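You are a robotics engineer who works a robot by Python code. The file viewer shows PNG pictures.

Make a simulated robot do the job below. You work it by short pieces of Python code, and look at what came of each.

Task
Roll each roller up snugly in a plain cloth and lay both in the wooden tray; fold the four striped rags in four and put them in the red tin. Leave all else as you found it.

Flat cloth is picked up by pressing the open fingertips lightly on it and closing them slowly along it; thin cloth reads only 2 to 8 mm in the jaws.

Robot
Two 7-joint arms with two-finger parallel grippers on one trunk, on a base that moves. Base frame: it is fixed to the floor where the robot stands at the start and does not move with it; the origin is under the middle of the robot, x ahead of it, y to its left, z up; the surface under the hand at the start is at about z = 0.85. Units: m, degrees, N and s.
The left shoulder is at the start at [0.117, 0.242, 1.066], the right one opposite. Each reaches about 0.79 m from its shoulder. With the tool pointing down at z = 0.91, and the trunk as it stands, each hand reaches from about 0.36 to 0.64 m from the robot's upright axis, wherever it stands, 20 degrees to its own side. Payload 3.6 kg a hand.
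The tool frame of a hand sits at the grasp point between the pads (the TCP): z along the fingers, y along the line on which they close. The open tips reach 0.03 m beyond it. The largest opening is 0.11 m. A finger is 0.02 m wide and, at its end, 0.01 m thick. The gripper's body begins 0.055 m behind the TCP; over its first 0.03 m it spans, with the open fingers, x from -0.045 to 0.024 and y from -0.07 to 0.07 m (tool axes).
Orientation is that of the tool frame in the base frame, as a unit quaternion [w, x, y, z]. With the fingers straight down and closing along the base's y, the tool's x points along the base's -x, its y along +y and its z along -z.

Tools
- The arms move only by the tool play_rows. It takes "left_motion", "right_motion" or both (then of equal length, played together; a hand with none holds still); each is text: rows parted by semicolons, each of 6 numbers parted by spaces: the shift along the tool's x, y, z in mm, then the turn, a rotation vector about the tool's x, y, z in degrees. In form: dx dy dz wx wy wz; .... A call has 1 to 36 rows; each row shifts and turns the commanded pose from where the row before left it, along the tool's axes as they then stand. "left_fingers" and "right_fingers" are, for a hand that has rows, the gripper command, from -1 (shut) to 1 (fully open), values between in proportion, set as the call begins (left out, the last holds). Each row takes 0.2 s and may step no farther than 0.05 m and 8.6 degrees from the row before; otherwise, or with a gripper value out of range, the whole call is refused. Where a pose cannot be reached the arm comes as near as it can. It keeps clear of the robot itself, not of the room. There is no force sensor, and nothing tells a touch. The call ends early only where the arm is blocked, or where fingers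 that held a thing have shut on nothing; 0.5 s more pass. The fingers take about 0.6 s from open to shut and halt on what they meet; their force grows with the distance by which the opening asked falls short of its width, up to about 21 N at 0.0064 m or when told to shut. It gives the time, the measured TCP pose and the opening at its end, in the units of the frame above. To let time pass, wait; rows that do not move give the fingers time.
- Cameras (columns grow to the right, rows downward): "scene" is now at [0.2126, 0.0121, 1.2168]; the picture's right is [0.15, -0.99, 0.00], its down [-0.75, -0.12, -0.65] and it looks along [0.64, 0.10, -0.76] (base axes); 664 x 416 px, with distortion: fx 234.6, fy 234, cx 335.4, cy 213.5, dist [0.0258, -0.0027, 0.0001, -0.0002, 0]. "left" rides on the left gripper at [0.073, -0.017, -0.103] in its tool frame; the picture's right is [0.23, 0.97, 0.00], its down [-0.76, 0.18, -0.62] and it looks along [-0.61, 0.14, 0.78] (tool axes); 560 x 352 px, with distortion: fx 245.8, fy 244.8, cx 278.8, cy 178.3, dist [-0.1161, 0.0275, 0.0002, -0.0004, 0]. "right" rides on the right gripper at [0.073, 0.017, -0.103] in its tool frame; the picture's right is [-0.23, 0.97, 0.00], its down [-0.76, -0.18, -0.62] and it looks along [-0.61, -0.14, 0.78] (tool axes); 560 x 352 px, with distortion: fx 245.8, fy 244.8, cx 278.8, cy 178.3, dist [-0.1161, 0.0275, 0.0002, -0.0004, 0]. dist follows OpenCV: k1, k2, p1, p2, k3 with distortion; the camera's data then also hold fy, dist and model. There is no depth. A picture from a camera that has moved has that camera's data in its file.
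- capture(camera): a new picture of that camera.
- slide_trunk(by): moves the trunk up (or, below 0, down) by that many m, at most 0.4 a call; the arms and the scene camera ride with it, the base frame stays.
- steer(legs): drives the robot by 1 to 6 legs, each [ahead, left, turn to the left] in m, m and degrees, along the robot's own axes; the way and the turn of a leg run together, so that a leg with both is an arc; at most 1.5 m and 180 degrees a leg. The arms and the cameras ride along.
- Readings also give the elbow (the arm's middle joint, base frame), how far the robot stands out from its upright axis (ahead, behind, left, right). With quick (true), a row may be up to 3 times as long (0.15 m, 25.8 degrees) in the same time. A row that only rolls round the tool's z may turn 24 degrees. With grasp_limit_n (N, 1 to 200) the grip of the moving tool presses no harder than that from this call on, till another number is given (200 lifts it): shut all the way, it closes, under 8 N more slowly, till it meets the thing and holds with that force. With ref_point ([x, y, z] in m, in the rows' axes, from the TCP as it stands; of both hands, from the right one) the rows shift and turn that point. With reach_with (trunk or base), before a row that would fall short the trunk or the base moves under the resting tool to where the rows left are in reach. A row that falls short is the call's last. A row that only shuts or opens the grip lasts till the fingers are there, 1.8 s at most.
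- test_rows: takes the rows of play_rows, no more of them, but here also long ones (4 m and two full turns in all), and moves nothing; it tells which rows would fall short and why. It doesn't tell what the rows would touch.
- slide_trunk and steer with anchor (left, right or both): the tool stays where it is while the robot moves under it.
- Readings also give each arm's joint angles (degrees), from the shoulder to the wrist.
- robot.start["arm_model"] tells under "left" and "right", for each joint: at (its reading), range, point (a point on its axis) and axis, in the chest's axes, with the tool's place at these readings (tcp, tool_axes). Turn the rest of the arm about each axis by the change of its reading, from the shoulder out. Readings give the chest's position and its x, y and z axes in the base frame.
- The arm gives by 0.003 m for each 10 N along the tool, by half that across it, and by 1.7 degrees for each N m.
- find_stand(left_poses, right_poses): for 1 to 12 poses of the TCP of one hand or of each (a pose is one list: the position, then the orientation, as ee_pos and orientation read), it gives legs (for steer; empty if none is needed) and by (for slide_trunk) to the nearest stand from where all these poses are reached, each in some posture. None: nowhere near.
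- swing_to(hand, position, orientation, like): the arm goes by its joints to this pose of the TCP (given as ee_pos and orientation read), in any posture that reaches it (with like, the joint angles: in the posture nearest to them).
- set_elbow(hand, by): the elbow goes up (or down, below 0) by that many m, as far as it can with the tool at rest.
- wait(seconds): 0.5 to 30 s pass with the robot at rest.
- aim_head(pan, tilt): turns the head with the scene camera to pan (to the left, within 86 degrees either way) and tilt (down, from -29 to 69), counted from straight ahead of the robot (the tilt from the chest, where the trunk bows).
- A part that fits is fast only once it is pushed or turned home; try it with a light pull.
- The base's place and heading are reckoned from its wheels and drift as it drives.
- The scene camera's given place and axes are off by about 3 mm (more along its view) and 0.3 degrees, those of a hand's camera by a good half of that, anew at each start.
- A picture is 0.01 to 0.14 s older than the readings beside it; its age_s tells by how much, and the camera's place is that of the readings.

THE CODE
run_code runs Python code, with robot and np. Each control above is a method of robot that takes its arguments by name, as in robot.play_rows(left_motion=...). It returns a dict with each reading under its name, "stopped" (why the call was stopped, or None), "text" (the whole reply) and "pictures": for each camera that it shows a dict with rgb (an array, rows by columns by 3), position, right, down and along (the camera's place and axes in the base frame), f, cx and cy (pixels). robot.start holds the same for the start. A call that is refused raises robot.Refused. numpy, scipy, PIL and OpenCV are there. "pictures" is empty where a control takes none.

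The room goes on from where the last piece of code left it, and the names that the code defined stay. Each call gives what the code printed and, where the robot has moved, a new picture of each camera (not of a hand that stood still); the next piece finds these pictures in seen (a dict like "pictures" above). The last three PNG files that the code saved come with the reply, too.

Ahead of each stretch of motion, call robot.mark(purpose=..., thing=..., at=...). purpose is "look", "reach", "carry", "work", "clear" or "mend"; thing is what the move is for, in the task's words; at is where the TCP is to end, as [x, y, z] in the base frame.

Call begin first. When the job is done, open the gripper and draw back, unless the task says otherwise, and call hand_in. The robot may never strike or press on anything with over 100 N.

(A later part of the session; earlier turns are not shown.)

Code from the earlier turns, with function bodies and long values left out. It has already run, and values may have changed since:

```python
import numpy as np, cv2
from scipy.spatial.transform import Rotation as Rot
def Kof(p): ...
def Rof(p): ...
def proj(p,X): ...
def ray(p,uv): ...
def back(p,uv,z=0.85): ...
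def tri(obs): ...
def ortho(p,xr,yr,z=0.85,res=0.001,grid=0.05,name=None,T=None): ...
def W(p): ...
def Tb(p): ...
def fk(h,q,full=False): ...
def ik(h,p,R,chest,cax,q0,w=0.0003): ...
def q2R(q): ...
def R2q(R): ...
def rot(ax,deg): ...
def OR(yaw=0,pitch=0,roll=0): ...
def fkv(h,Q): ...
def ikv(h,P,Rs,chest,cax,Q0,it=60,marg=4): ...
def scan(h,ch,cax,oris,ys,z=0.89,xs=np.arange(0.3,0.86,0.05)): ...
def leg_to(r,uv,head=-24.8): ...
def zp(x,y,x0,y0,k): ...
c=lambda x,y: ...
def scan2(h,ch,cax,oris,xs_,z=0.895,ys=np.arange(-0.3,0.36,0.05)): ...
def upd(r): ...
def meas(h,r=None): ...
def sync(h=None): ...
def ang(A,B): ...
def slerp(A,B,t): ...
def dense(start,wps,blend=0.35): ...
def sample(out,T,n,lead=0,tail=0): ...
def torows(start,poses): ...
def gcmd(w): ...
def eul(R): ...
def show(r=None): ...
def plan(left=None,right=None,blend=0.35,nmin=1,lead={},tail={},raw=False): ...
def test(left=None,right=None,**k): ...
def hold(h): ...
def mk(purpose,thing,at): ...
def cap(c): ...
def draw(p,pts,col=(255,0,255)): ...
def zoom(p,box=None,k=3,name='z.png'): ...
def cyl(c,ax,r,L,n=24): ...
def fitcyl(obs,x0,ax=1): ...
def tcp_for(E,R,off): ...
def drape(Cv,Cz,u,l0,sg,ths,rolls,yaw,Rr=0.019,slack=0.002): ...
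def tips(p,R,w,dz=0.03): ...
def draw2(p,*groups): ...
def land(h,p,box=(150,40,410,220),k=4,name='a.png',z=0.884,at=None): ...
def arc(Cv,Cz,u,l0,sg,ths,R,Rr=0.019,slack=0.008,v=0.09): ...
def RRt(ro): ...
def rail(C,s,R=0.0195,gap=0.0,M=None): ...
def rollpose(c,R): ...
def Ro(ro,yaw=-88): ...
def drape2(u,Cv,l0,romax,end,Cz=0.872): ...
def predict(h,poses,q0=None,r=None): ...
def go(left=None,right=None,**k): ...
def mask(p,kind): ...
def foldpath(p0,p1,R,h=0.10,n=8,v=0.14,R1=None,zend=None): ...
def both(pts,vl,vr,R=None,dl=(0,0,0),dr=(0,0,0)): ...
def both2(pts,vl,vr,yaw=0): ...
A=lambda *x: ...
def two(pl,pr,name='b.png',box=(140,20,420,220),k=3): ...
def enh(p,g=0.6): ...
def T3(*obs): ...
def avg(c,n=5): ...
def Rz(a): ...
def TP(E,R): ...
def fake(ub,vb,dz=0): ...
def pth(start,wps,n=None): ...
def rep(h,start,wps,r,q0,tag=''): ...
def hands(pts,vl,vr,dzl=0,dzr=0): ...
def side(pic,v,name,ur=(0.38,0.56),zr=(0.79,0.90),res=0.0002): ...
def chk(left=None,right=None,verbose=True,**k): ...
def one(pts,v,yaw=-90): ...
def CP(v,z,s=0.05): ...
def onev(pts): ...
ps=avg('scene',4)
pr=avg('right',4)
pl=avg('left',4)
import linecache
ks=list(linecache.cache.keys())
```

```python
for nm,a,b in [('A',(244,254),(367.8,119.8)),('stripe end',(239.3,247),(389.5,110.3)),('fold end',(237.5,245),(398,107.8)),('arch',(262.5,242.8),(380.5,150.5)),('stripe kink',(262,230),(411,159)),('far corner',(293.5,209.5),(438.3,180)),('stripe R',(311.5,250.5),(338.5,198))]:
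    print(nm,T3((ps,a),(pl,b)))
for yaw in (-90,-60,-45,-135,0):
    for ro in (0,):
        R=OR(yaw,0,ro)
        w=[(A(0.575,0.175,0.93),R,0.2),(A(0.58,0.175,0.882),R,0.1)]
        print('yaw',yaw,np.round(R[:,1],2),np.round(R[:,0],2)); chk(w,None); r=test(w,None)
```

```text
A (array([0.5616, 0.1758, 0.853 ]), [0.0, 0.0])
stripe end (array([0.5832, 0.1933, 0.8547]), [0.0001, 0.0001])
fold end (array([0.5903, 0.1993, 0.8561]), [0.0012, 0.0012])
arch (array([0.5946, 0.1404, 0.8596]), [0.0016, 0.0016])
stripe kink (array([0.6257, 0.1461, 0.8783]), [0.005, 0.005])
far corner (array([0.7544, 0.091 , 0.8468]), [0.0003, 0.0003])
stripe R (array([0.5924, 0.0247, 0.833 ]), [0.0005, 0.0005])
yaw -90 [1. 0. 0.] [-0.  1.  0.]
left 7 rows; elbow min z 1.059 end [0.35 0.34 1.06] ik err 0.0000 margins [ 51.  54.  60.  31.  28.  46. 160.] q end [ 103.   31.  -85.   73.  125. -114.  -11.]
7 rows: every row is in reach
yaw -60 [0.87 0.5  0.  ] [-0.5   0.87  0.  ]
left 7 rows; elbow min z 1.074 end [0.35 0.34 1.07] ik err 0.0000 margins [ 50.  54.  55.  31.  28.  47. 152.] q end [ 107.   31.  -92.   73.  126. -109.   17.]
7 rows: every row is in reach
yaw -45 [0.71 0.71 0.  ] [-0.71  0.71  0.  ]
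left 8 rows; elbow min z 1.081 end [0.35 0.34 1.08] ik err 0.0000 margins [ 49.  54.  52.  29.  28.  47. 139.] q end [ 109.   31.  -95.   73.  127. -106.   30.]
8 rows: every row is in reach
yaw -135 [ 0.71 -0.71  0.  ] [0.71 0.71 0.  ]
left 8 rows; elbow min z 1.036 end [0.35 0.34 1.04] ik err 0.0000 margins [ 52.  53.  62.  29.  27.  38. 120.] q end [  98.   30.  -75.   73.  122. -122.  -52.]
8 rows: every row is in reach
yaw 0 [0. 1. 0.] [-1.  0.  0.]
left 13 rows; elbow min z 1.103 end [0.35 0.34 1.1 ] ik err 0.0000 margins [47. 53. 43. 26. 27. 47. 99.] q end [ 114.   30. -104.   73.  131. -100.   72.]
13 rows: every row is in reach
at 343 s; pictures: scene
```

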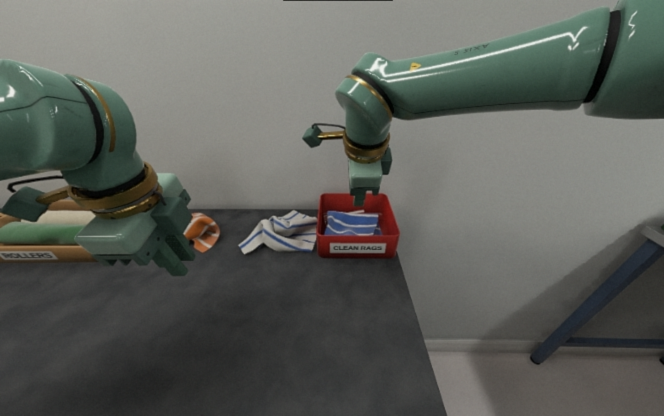

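```python
Rp=OR(40,0,0); PP=A(0.5848,0.169,0.8805)
Lw=[(A(0.55,0.18,0.97),OR(10,3,0),0.2),(PP+A(0,0,0.028),Rp,0.12)]
Rg=Rz(-12)@OR(-90,0,75)
Rw=[(A(0.50,-0.14,1.06),OR(-92,12,30),0.2),(A(0.43,-0.21,1.11),Rg,0.2)]
chk(Lw,Rw); r=test(Lw,Rw)
Lw2=[(PP,Rp,0.1),(PP+A(-0.005,0,0.08),OR(25,0,0),0.12),(A(0.53,0.11,1.13),OR(-35,5,-15),0.16),(A(0.464,-0.035,1.27),OR(-90,0,-45),0.16)]
chk(Lw+Lw2,None)
if 'every row' in r['text']:
    mk('reach','white striped rag',PP)
    go(Lw,Rw,lg=0.033,rg=0.036)
    pl=avg('left',4); ps=avg('scene',3)
    zoom(enh(pl,0.8),(170,20,390,200),5,'a.png')
    ortho(pl,(0.53,0.66),(0.10,0.24),z=0.853,res=0.00015,T=W,name='b.png',grid=0.01)
```

```text
left 16 rows; elbow min z 1.132 end [0.35 0.33 1.14] ik err 0.0000 margins [43. 50. 34. 25. 26. 47. 64.] q end [ 122.   27. -113.   71.  138.  -97.  108.]
right 16 rows; elbow min z 9.000 end [ 0.17 -0.57  1.09] ik err 0.0000 margins [ 29.  38.  31.  26.  71.  86. 107.] q end [118.  74. -86. 118. -41.  49. -65.]
16 rows: every row is in reach
left 35 rows; elbow min z 1.125 end [0.34 0.27 1.21] ik err 0.0000 margins [37. 39. 34. 25.  7. 47. 64.] q end [ 130.   16.  -60.   66.  157. -111.   15.]
left uvz [0.5843 0.1704 0.9091] ypr [40.2 -0.2  0. ] grip 0.0333 err [-0.5  1.4  0.6] 0.3 q [121.4, 27.4, -112.7, 70.6, 138.2, -97.2, 108.6] elb [0.34 0.33 1.14]
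right uvz [ 0.4298 -0.21    1.111 ] ypr [-93.   11.9  74.5] grip 0.0355 err [-0.2  0.   1. ] 0.4 q [117.4, 74.4, -85.4, 118.5, -42.1, 49.2, -64.1] elb [ 0.17 -0.57  1.09]
t 346.3 stopped None base [-0.0558 -0.0316] -24.9 chest [ 0.045  -0.0337  1.0731]
at 346 s; pictures: scene, right, left, a.png, b.png
```

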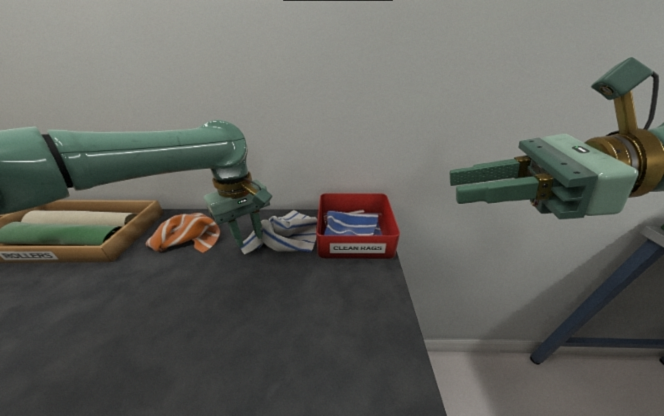

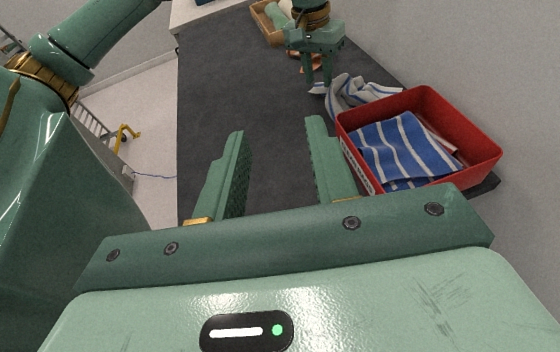

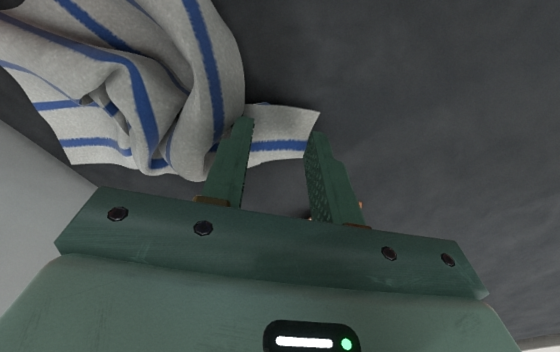

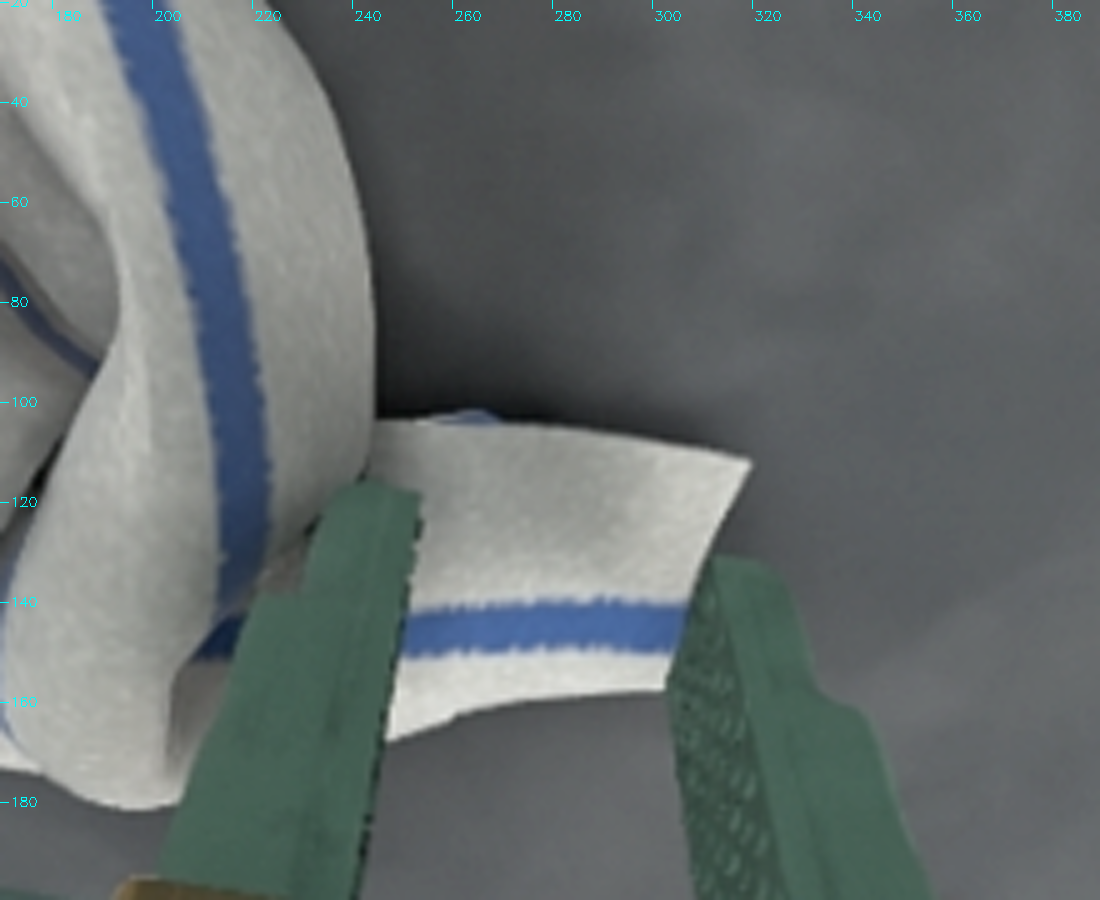

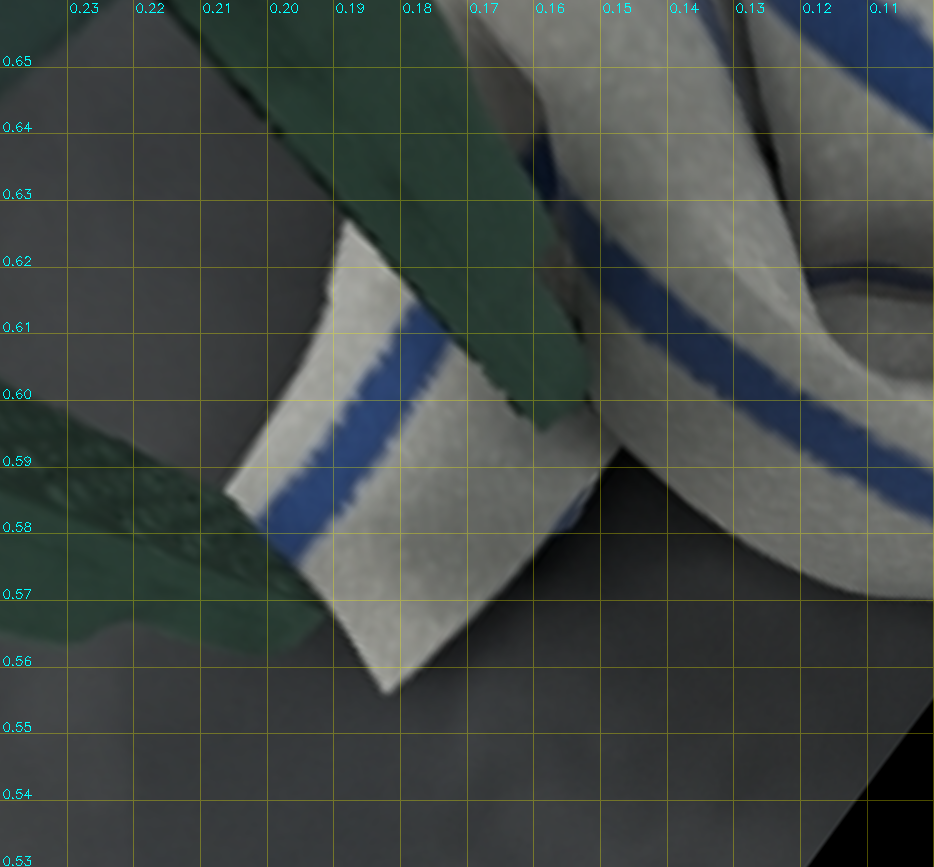

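```python
Rp=OR(43,0,0)@Rot.from_euler('x',2,degrees=True).as_matrix()
PP=TP((0.579,0.173,0.8505),Rp)
mk('reach','white striped rag',PP)
go([(PP+A(0,0,0.012),Rp,0.08),(PP,Rp,0.04)],None)
pl0=cap('left')
go([(PP+A(0,0,-0.0005),Rp,0.05)],None,lg=0.0,nmin=3,grasp_limit_n=20)
pl=avg('left',3)
two(enh(pl0,0.8),enh(pl,0.8),'a.png',box=(190,50,370,210),k=4)
```

```text
left uvz [0.5781 0.1745 0.8842] ypr [43.2  1.5 -1.5] grip 0.0298 err [-0.2  0.7  3.7] 0.3 q [119.5, 30.6, -112.9, 75.5, 132.9, -90.8, 110.9] elb [0.34 0.34 1.12]
right uvz [ 0.4295 -0.2103  1.1107] ypr [-93.   11.9  74.6] grip 0.0355 err [-0.5 -0.3  0.7] 0.3 q [117.4, 74.4, -85.4, 118.4, -42.1, 49.2, -64.1] elb [ 0.17 -0.57  1.09]
t 347.6 stopped None base [-0.0558 -0.0316] -24.9 chest [ 0.0444 -0.0343  1.0734]
left uvz [0.5776 0.1748 0.8846] ypr [43.1  1.4 -1.4] grip 0.0045 err [-0.6  1.1  4.6] 0.1 q [119.4, 30.7, -112.8, 75.5, 133.0, -91.0, 110.8] elb [0.34 0.34 1.12]
right uvz [ 0.4292 -0.21    1.1114] ypr [-93.   11.9  74.6] grip 0.0355 err [-0.8 -0.   1.4] 0.3 q [117.4, 74.4, -85.4, 118.4, -42.1, 49.2, -64.1] elb [ 0.17 -0.57  1.09]
t 353.2 stopped None base [-0.0558 -0.0316] -24.9 chest [ 0.0441 -0.0342  1.0735]
at 353 s; pictures: scene, left, a.png
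```

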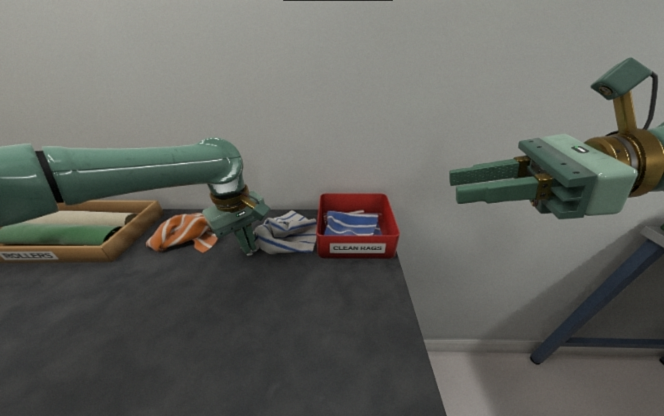

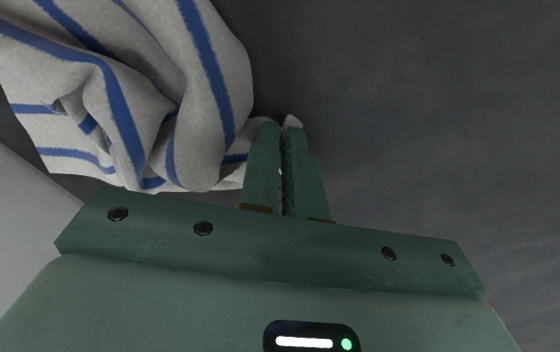

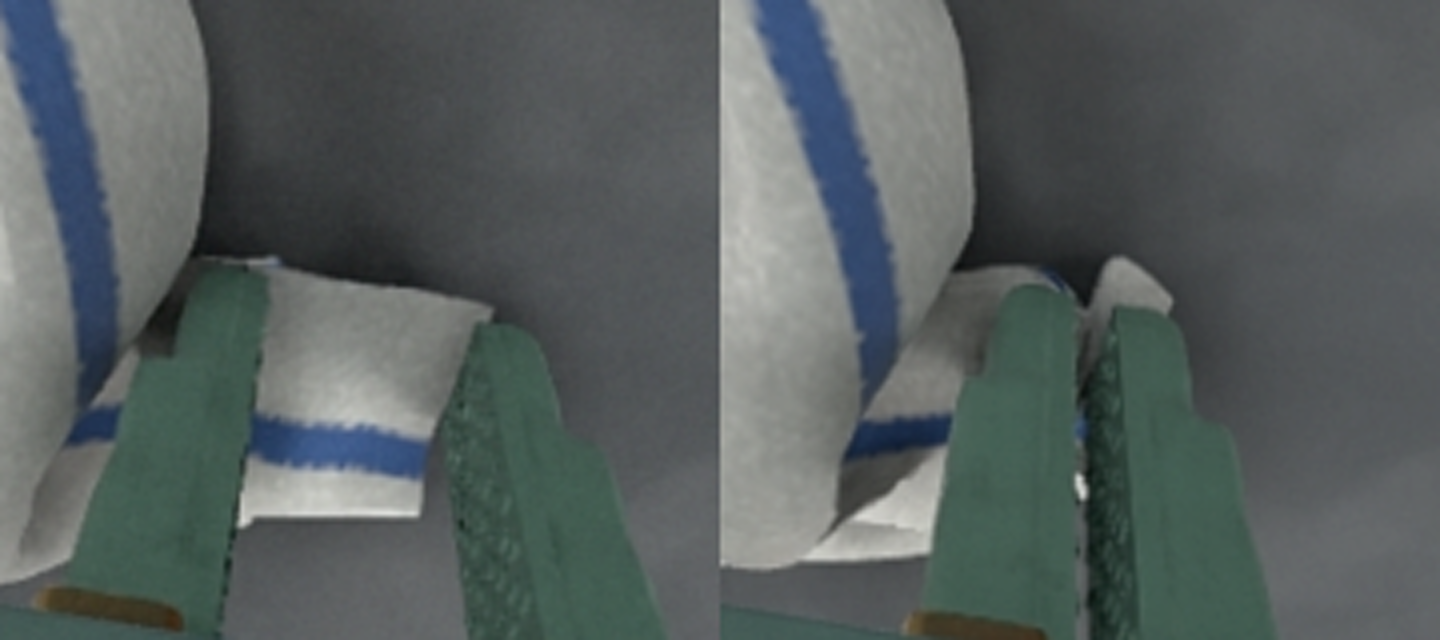

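```python
Lw=[(PP+A(-0.003,0,0.07),OR(32,0,0),0.10),(A(0.54,0.13,1.12),OR(-30,5,-12),0.16),(A(0.464,-0.02,1.265),OR(-90,3,-45),0.16)]
chk(Lw,None); r=test(Lw,None)
if 'every row' in r['text']:
    mk('carry','white striped rag',Lw[-1][0])
    go(Lw,None,lg=0.0,grasp_limit_n=200)
    ps=avg('scene',3); pr=avg('right',3); pl=avg('left',3)
    zoom(ps,(200,0,520,330),3,'a.png'); zoom(enh(pr,0.8),None,2,'b.png')
```

```text
left 19 rows; elbow min z 1.132 end [0.34 0.29 1.2 ] ik err 0.0000 margins [38. 43. 35. 67. 10. 46. 64.] q end [ 129.   20.  -59.   72.  153. -109.   15.]
19 rows: every row is in reach
left uvz [ 0.4648 -0.0191  1.266 ] ypr [-90.    3.1 -45. ] grip 0.0019 err [0.8 0.9 1. ] 0.1 q [128.7, 19.7, -59.1, 71.8, 153.5, -108.5, 15.5] elb [0.33 0.29 1.2 ]
right uvz [ 0.4303 -0.21    1.1109] ypr [-93.   11.9  74.6] grip 0.0355 err [0.3 0.  0.9] 0.3 q [117.2, 74.3, -85.5, 118.3, -42.1, 49.2, -64.3] elb [ 0.17 -0.57  1.09]
t 357.5 stopped None base [-0.0558 -0.0316] -24.9 chest [ 0.0444 -0.0339  1.0741]
at 361 s; pictures: scene, left, a.png, b.png
```

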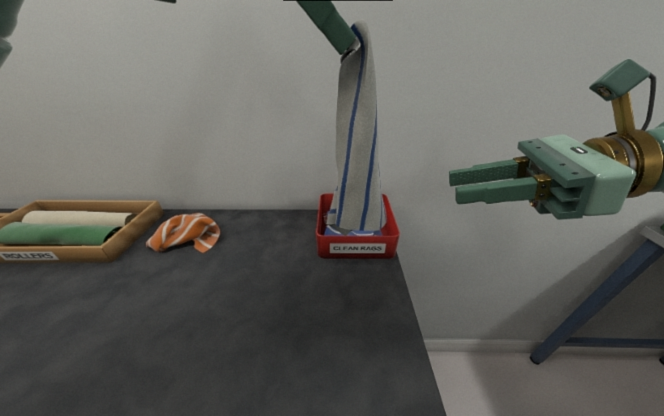

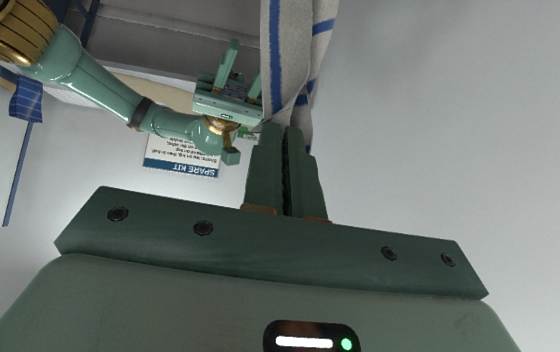

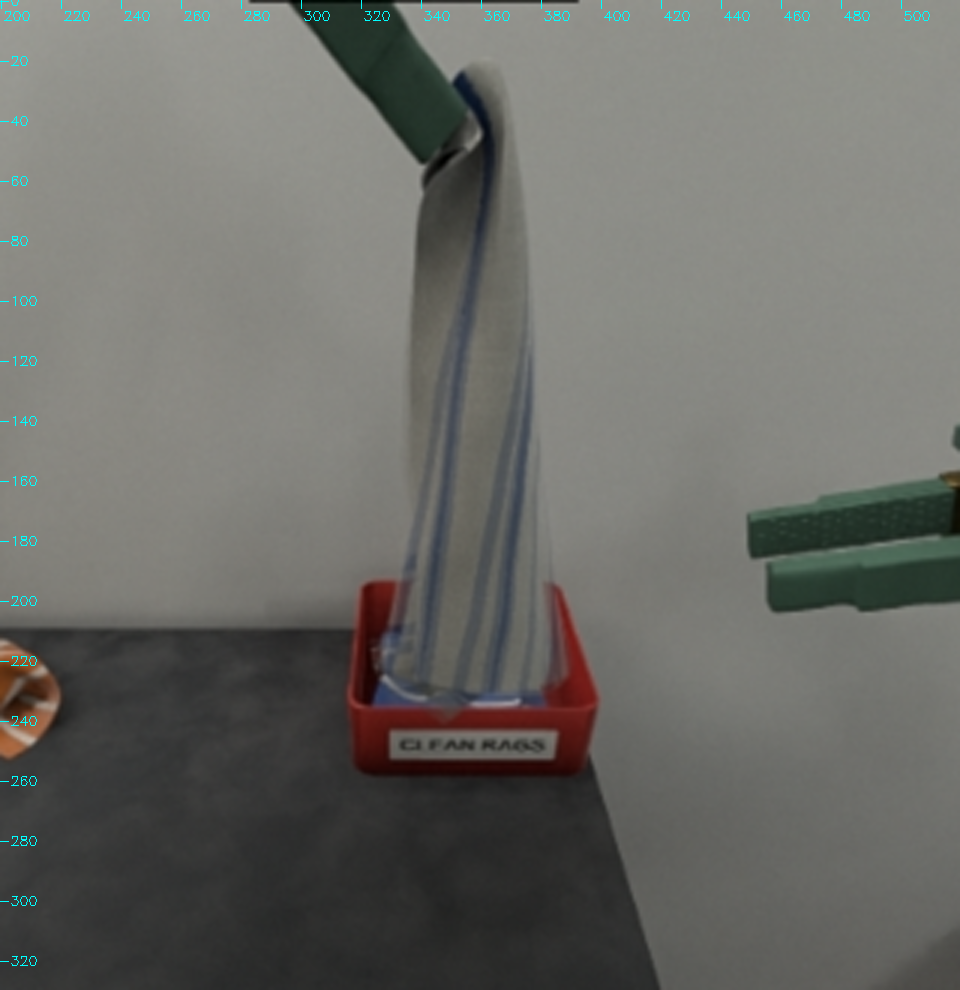

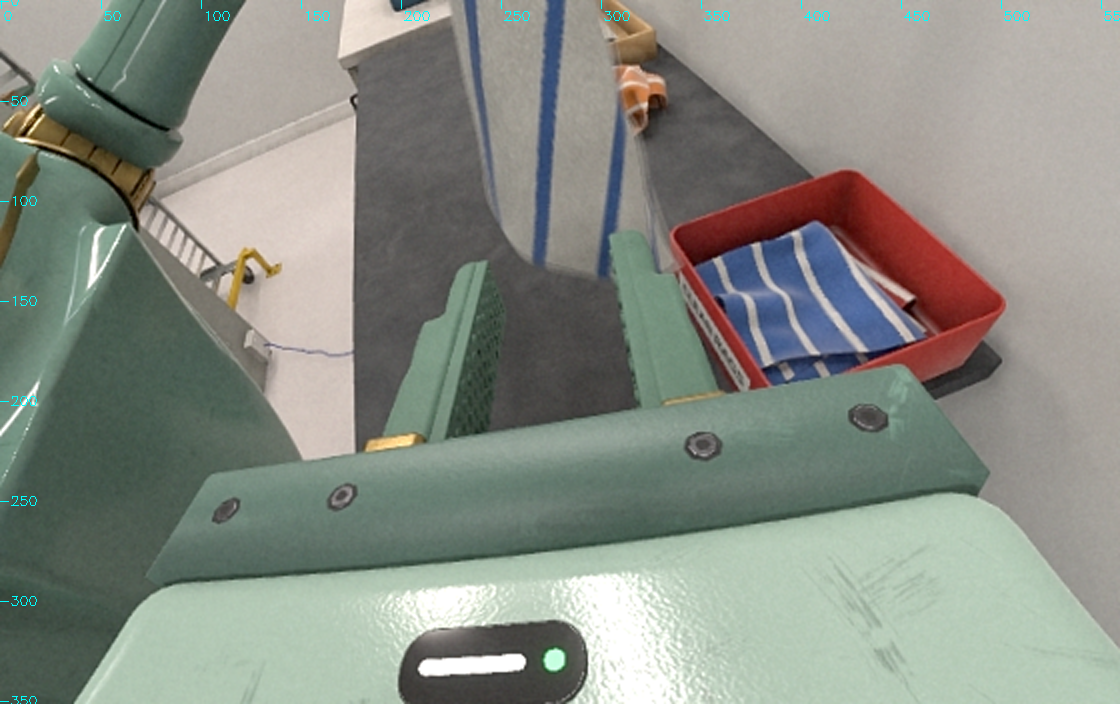

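```python
import time
time.sleep(2)
ps=cap('scene'); pr=cap('right'); pl=cap('left')
zoom(enh(ps,0.8),(290,0,430,260),5,'a.png'); zoom(enh(pr,0.8),(190,0,370,180),5,'b.png'); zoom(enh(pl,0.8),(210,0,390,180),5,'c.png')
```

```text
at 362 s; pictures: a.png, b.png, c.png
```

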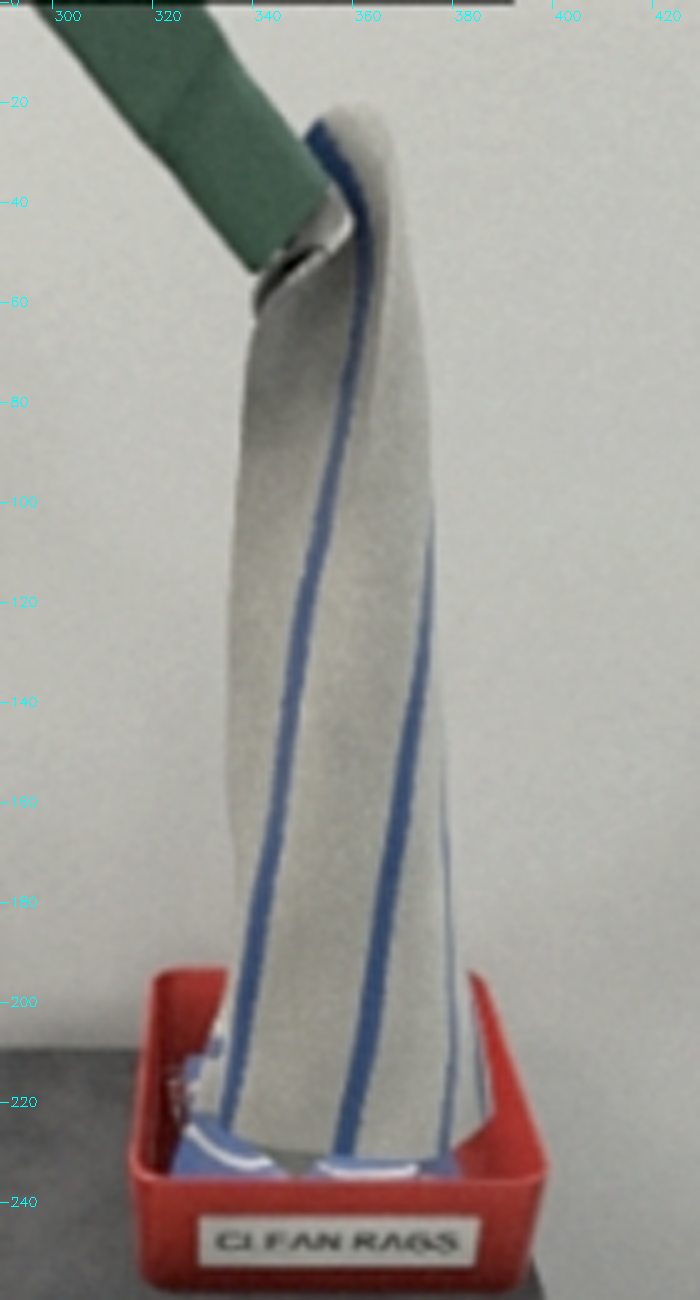

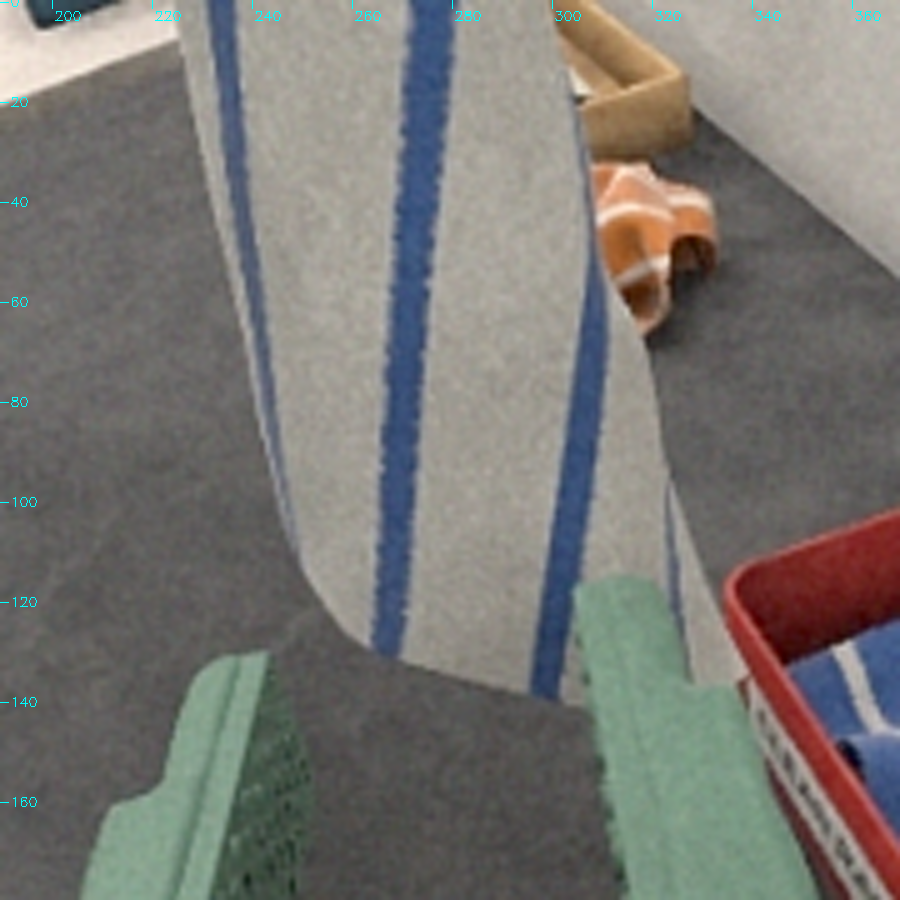

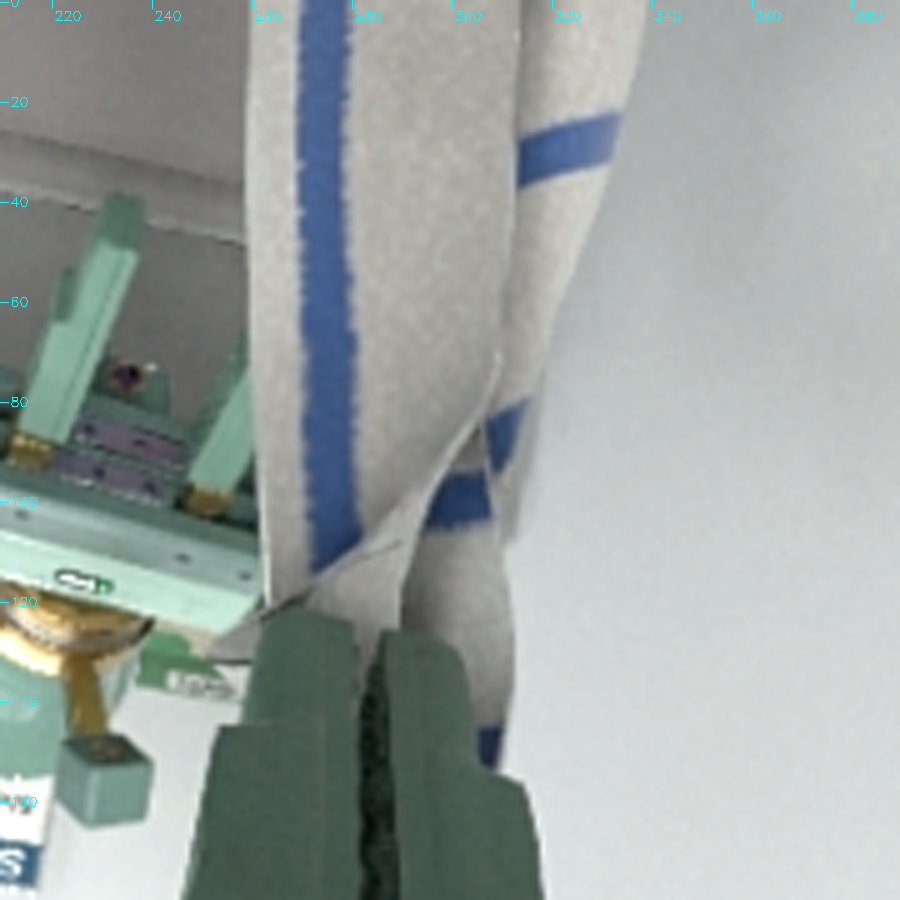

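```python
for nm,a,b in [('s2',(358.5,230.5),(249.5,111)),('s3',(378,230),(267,131)),('s4',(386.5,224),(298.5,139.3))]:
    print(nm,T3((ps,a),(pr,b)))
for nm,uv in [('B',(327.5,222)),('s1',(335,224.5)),('D?',(327.5,212)),('C',(349,235.5))]:
    print(nm,[np.round(Tb(back(ps,uv,z))[0],3).tolist() for z in (0.93,0.96,0.99,1.01,1.03)])
zoom(enh(avg('scene',4),0.8),(315,185,395,245),12,'a.png')
```

```text
s2 (array([ 0.4193, -0.0641,  1.0425]), [0.0032, 0.0032])
s3 (array([ 0.4303, -0.0936,  1.0331]), [0.002, 0.002])
s4 (array([ 0.458 , -0.1116,  1.0229]), [0.0024, 0.0024])
B [[0.583, -0.017, 0.93], [0.543, -0.019, 0.96], [0.503, -0.02, 0.99], [0.477, -0.021, 1.01], [0.45, -0.023, 1.03]]
s1 [[0.574, -0.034, 0.93], [0.535, -0.034, 0.96], [0.496, -0.034, 0.99], [0.47, -0.034, 1.01], [0.444, -0.034, 1.03]]
D? [[0.622, -0.016, 0.93], [0.578, -0.018, 0.96], [0.535, -0.02, 0.99], [0.506, -0.021, 1.01], [0.477, -0.022, 1.03]]
C [[0.537, -0.062, 0.93], [0.502, -0.059, 0.96], [0.466, -0.057, 0.99], [0.443, -0.055, 1.01], [0.419, -0.053, 1.03]]
at 362 s; pictures: a.png
```

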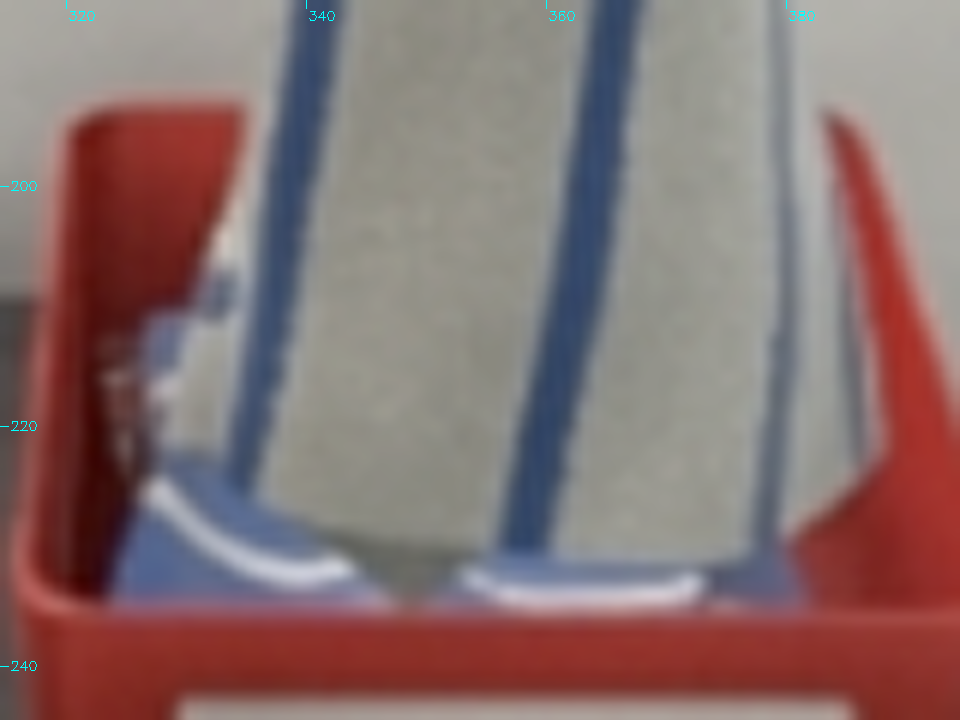

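```python
for (u,v,z,yaw,pit,ro) in [(0.49,0.03,1.175,-135,10,-8),(0.49,0.03,1.175,-180,10,-8),(0.49,0.03,1.175,-225,10,-8),(0.49,0.03,1.175,-250,10,-8),(0.49,0.03,1.175,-180,15,0),(0.52,0.1,1.175,-180,12,0),(0.52,0.1,1.175,-180,15,10),(0.45,0.0,1.175,-180,0,-15)]:
    R=OR(yaw,pit,ro); print((u,v,z,yaw,pit,ro),end=' ')
    chk([(TP((u,v,z+0.03),OR((yaw-90)/2,pit,-25)),OR((yaw-90)/2,pit,-25),0.1),(TP((u,v,z),R),R,0.1)],None)
zoom(enh(avg('left',3),0.8),(200,0,400,170),5,'a.png')
for uv in [(311,5),(338,2),(320,70),(260,5)]:
    print(uv,[np.round(Tb(np.array(pl['position'])+d*ray(pl,uv)[0] if np.ndim(ray(pl,uv))==2 else np.array(pl['position'])+d*ray(pl,uv)),3).tolist() for d in (0.14,0.17,0.2)])
```

```text
(0.49, 0.03, 1.175, -135, 10, -8) left 8 rows; elbow min z 1.205 end [0.33 0.26 1.22] ik err 0.0000 margins [ 37.  38.  78.  68.   2.  17. 160.] q end [ 133.   15.  -69.   70.  162. -147.  -12.]
(0.49, 0.03, 1.175, -180, 10, -8) left 13 rows; elbow min z 1.200 end [0.33 0.26 1.22] ik err 0.0000 margins [ 38.  38.  80.  67.   1.  14. 117.] q end [ 132.   15.  -67.   70.  163. -149.  -55.]
(0.49, 0.03, 1.175, -225, 10, -8) left 18 rows; elbow min z 1.189 end [0.33 0.26 1.22] ik err 0.0001 margins [37. 38. 78. 66.  1. 12. 72.] q end [ 132.   15.  -67.   70.  163. -149. -100.]
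(0.49, 0.03, 1.175, -250, 10, -8) left 21 rows; elbow min z 1.184 end [0.33 0.26 1.22] ik err 0.0006 margins [35. 38. 75. 65.  1. 10. 45.] q end [ 133.   15.  -69.   70.  162. -148. -127.]
(0.49, 0.03, 1.175, -180, 15, 0) left 14 rows; elbow min z 1.198 end [0.33 0.25 1.23] ik err 0.0000 margins [ 35.  36.  76.  68.   1.   9. 121.] q end [ 135.   13.  -71.   72.  163. -155.  -51.]
(0.52, 0.1, 1.175, -180, 12, 0) left 14 rows; elbow min z 1.190 end [0.32 0.29 1.24] ik err 0.0009 margins [ 31.  43.  66.  63.   1.  14. 103.] q end [ 138.   20.  -80.   67.  163. -148.  -69.]
(0.52, 0.1, 1.175, -180, 15, 10) left 15 rows; elbow min z 1.187 end [0.31 0.27 1.25] ik err 0.0001 margins [ 29.  40.  62.  64.   1.  11. 106.] q end [ 141.   17.  -85.   68.  163. -153.  -66.]
(0.45, 0.0, 1.175, -180, 0, -15) left 12 rows; elbow min z 1.195 end [0.32 0.28 1.23] ik err 0.0277 margins [ 35.  39.  72.  67.   1.  27. 106.] q end [ 135.   19.  -75.   73.  163. -127.  -66.]
(311, 5) [[0.464, 0.007, 1.188], [0.469, -0.014, 1.167], [0.474, -0.035, 1.147]]
(338, 2) [[0.476, 0.012, 1.187], [0.483, -0.008, 1.166], [0.491, -0.028, 1.145]]
(320, 70) [[0.476, -0.009, 1.212], [0.484, -0.033, 1.196], [0.492, -0.057, 1.18]]
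(260, 5) [[0.44, 0.001, 1.191], [0.44, -0.021, 1.171], [0.44, -0.043, 1.151]]
at 362 s; pictures: a.png
```

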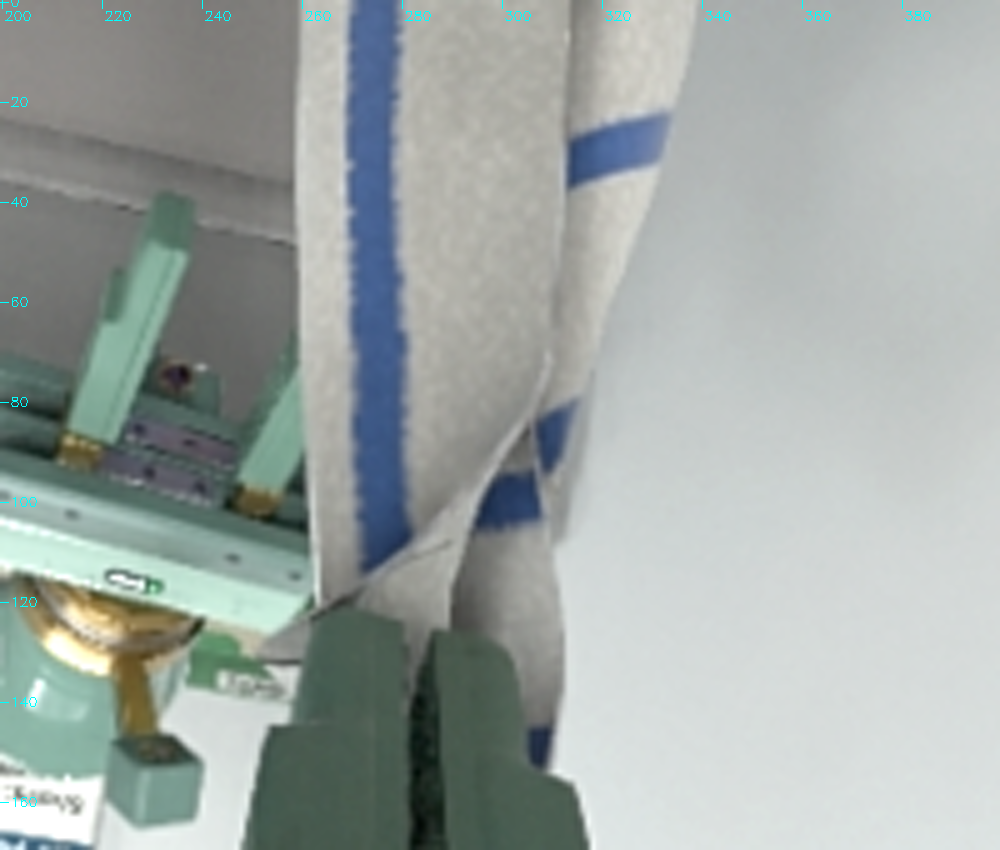

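```python
R1=OR(-140,8,-32); R2=OR(-185,12,-18)
Lw=[(TP((0.465,-0.03,1.222),R1),R1,0.1),(TP((0.46,-0.02,1.195),R2),R2,0.1)]
chk(Lw,None); r=test(Lw,None)
if 'every row' in r['text']:
    mk('work','white striped rag',Lw[-1][0])
    go(Lw,None)
    time.sleep(2)
    ps=cap('scene'); pr=cap('right'); pl=cap('left')
    zoom(enh(ps,0.8),(270,40,430,300),4,'a.png'); zoom(enh(pr,0.8),(170,0,390,220),4,'b.png'); zoom(enh(pl,0.8),(170,0,390,200),4,'c.png')
```

```text
left 13 rows; elbow min z 1.196 end [0.35 0.24 1.2 ] ik err 0.0000 margins [ 42.  33.  89.  68.   7.  15. 124.] q end [ 126.   10.  -52.   76.  157. -149.  -48.]
13 rows: every row is in reach
left uvz [ 0.4546 -0.01    1.2231] ypr [175.1  11.9 -18.1] grip 0.0019 err [0.9 0.9 0.2] 0.2 q [130.9, 13.3, -60.0, 75.9, 155.3, -138.3, -57.4] elb [0.34 0.25 1.21]
right uvz [ 0.4305 -0.2101  1.1107] ypr [-93.1  11.9  74.6] grip 0.0355 err [ 0.5 -0.1  0.7] 0.3 q [117.5, 74.3, -85.4, 118.3, -42.1, 49.3, -64.0] elb [ 0.17 -0.57  1.09]
t 365.0 stopped None base [-0.0558 -0.0316] -24.9 chest [ 0.0456 -0.034   1.0725]
at 368 s; pictures: scene, left, a.png, b.png, c.png
```

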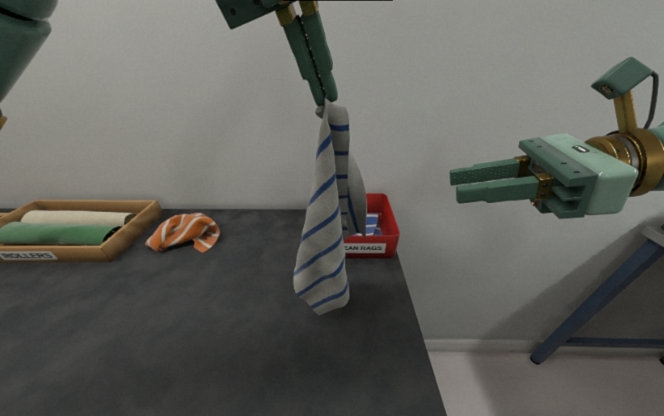

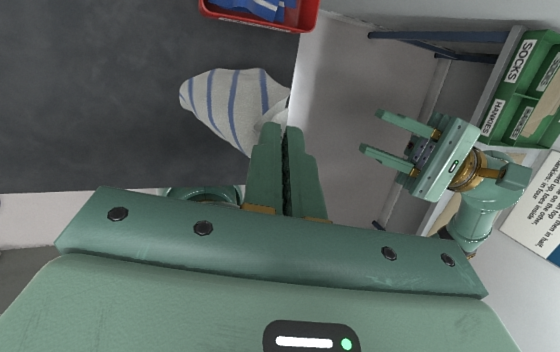

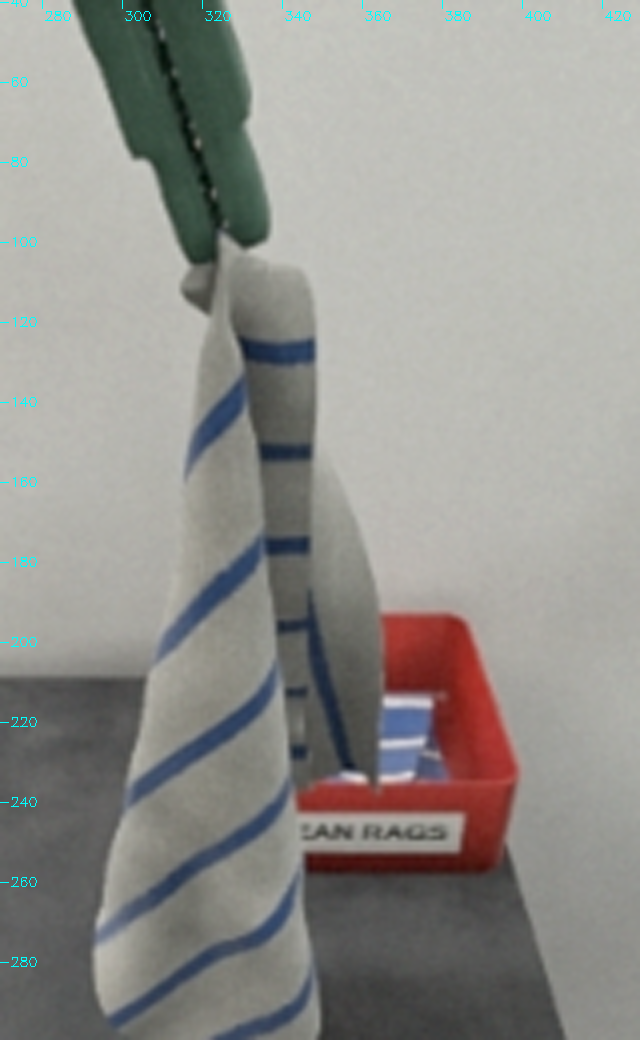

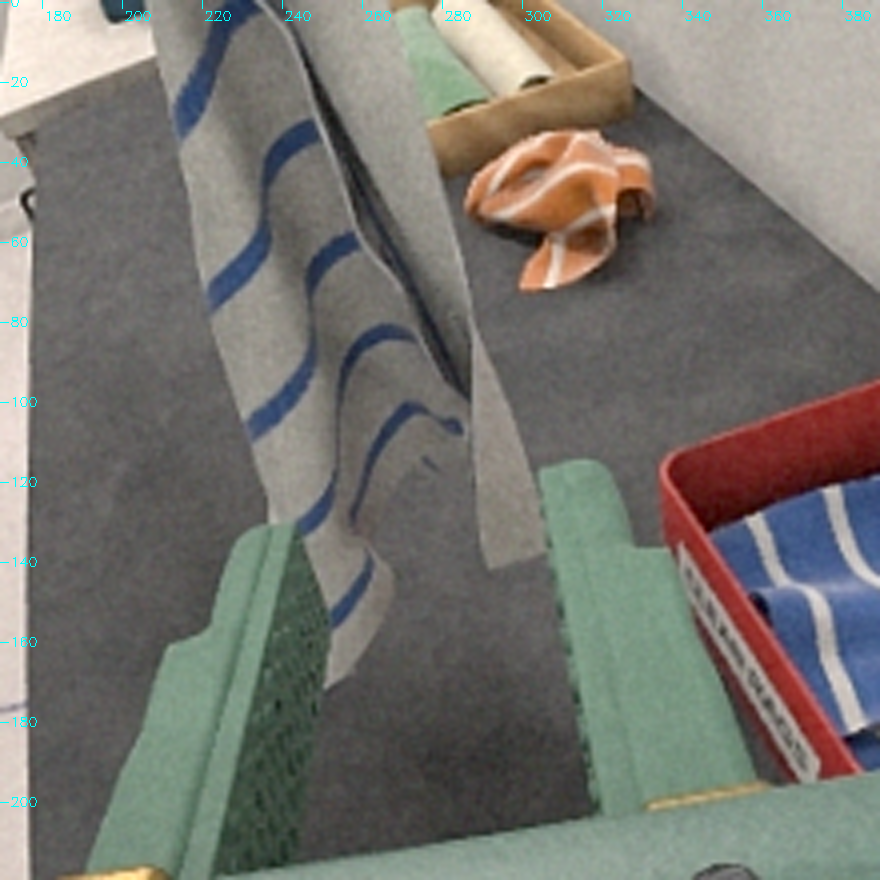

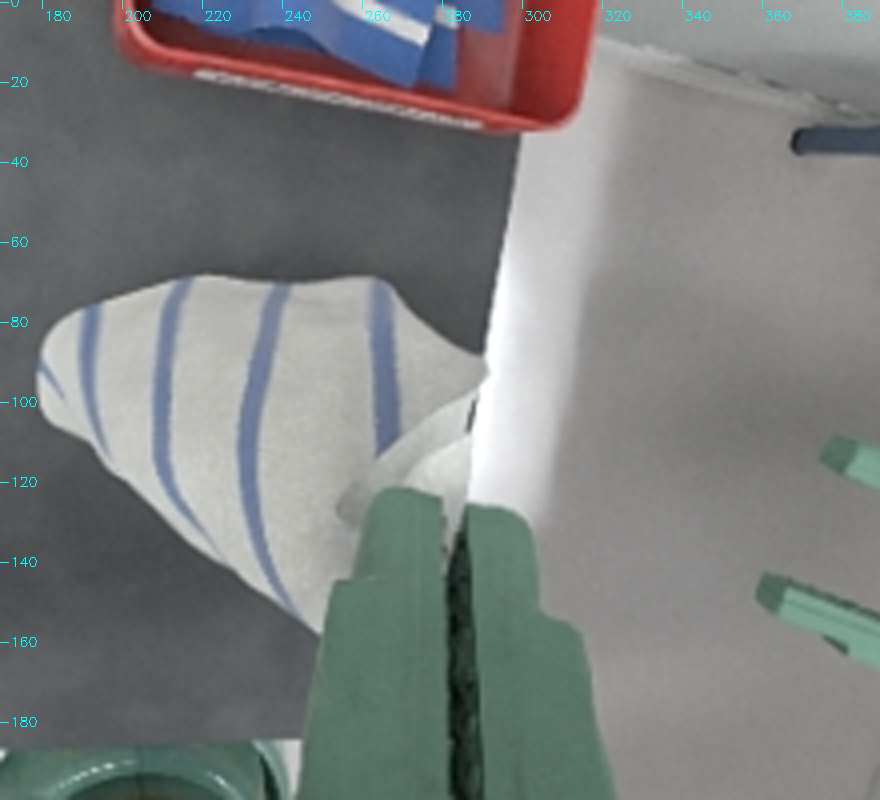

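```python
ps=avg('scene',4); pr=avg('right',4); pl=avg('left',3)
zoom(enh(ps,0.8),(325,170,385,250),12,'a.png'); zoom(enh(pr,0.8),(255,60,325,160),10,'b.png')
print('B',T3((ps,(364,236.5)),(pr,(291,141.5))))
print('B',T3((ps,(364,236.5)),(pl,(291.5,92))))
print('D',T3((ps,(347.5,236)),(pr,(286,116))))
```

```text
B (array([ 0.4554, -0.0802,  0.9955]), [0.0007, 0.0007])
B (array([ 0.4607, -0.0931,  0.9991]), [0.0142, 0.0142])
D (array([ 0.4573, -0.0504,  1.0034]), [0.0066, 0.0066])
at 369 s; pictures: a.png, b.png
```

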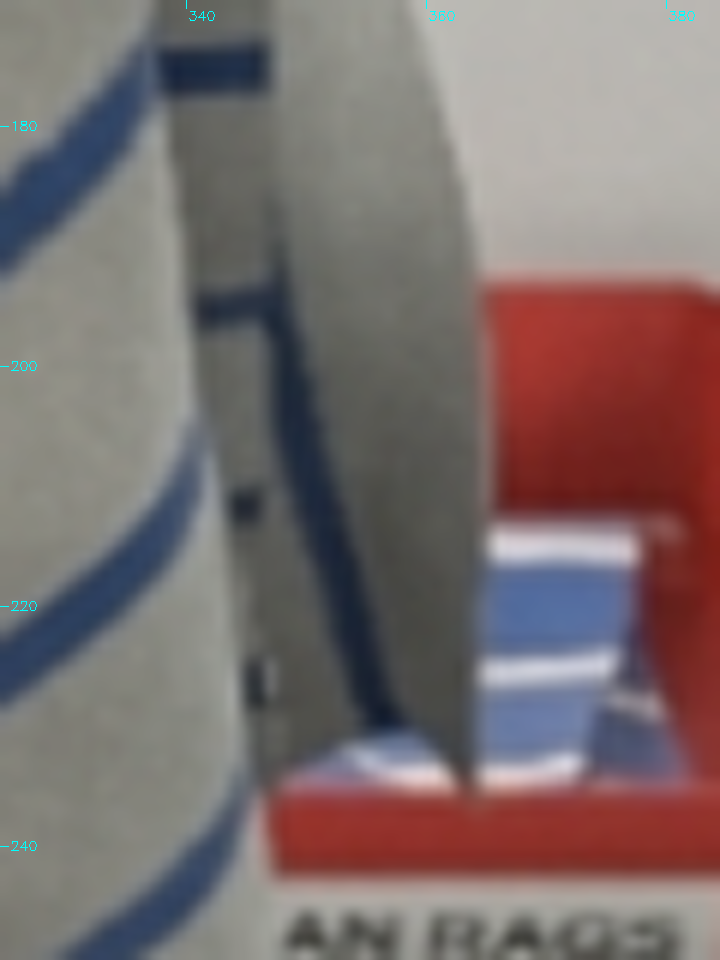

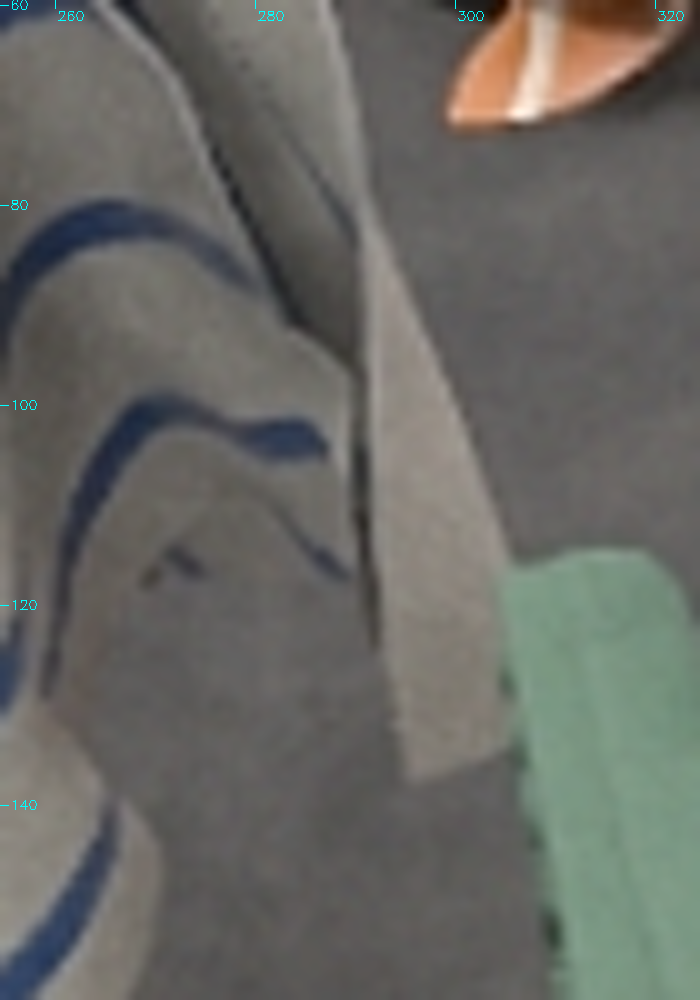

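```python
Rg=Rz(-42)@OR(-90,0,80)
E=A(0.473,-0.062,1.010); 
Rw=[(TP(E-Rg[:,2]*0.055,Rg),Rg,0.16)]
chk(None,Rw); r=test(None,Rw+[(TP(E,Rg),Rg,0.1)])
if 'every row' in r['text']:
    mk('reach','white striped rag',TP(E,Rg))
    go(None,Rw,rg=0.028)
    ps=avg('scene',3); pr=avg('right',3)
    zoom(enh(ps,0.8),(300,150,440,300),6,'a.png'); zoom(enh(pr,0.8),(180,0,380,200),5,'b.png')
```

```text
right 4 rows; elbow min z 9.000 end [ 0.23 -0.54  1.02] ik err 0.0163 margins [ 42.  72.  42.   1.   1. 125. 122.] q end [  88.   63.  -73.  143. -163.   39.   50.]
7 rows: right hand would fall short: row 4 (row 4: joint 4 at its end (1 is at the shoulder); short by 0.01 m and 2.0 degrees; another posture of the arm reaches the last pose; with reach_with the robot looks for a place from which the rows are in reach)
at 369 s; pictures: scene
```

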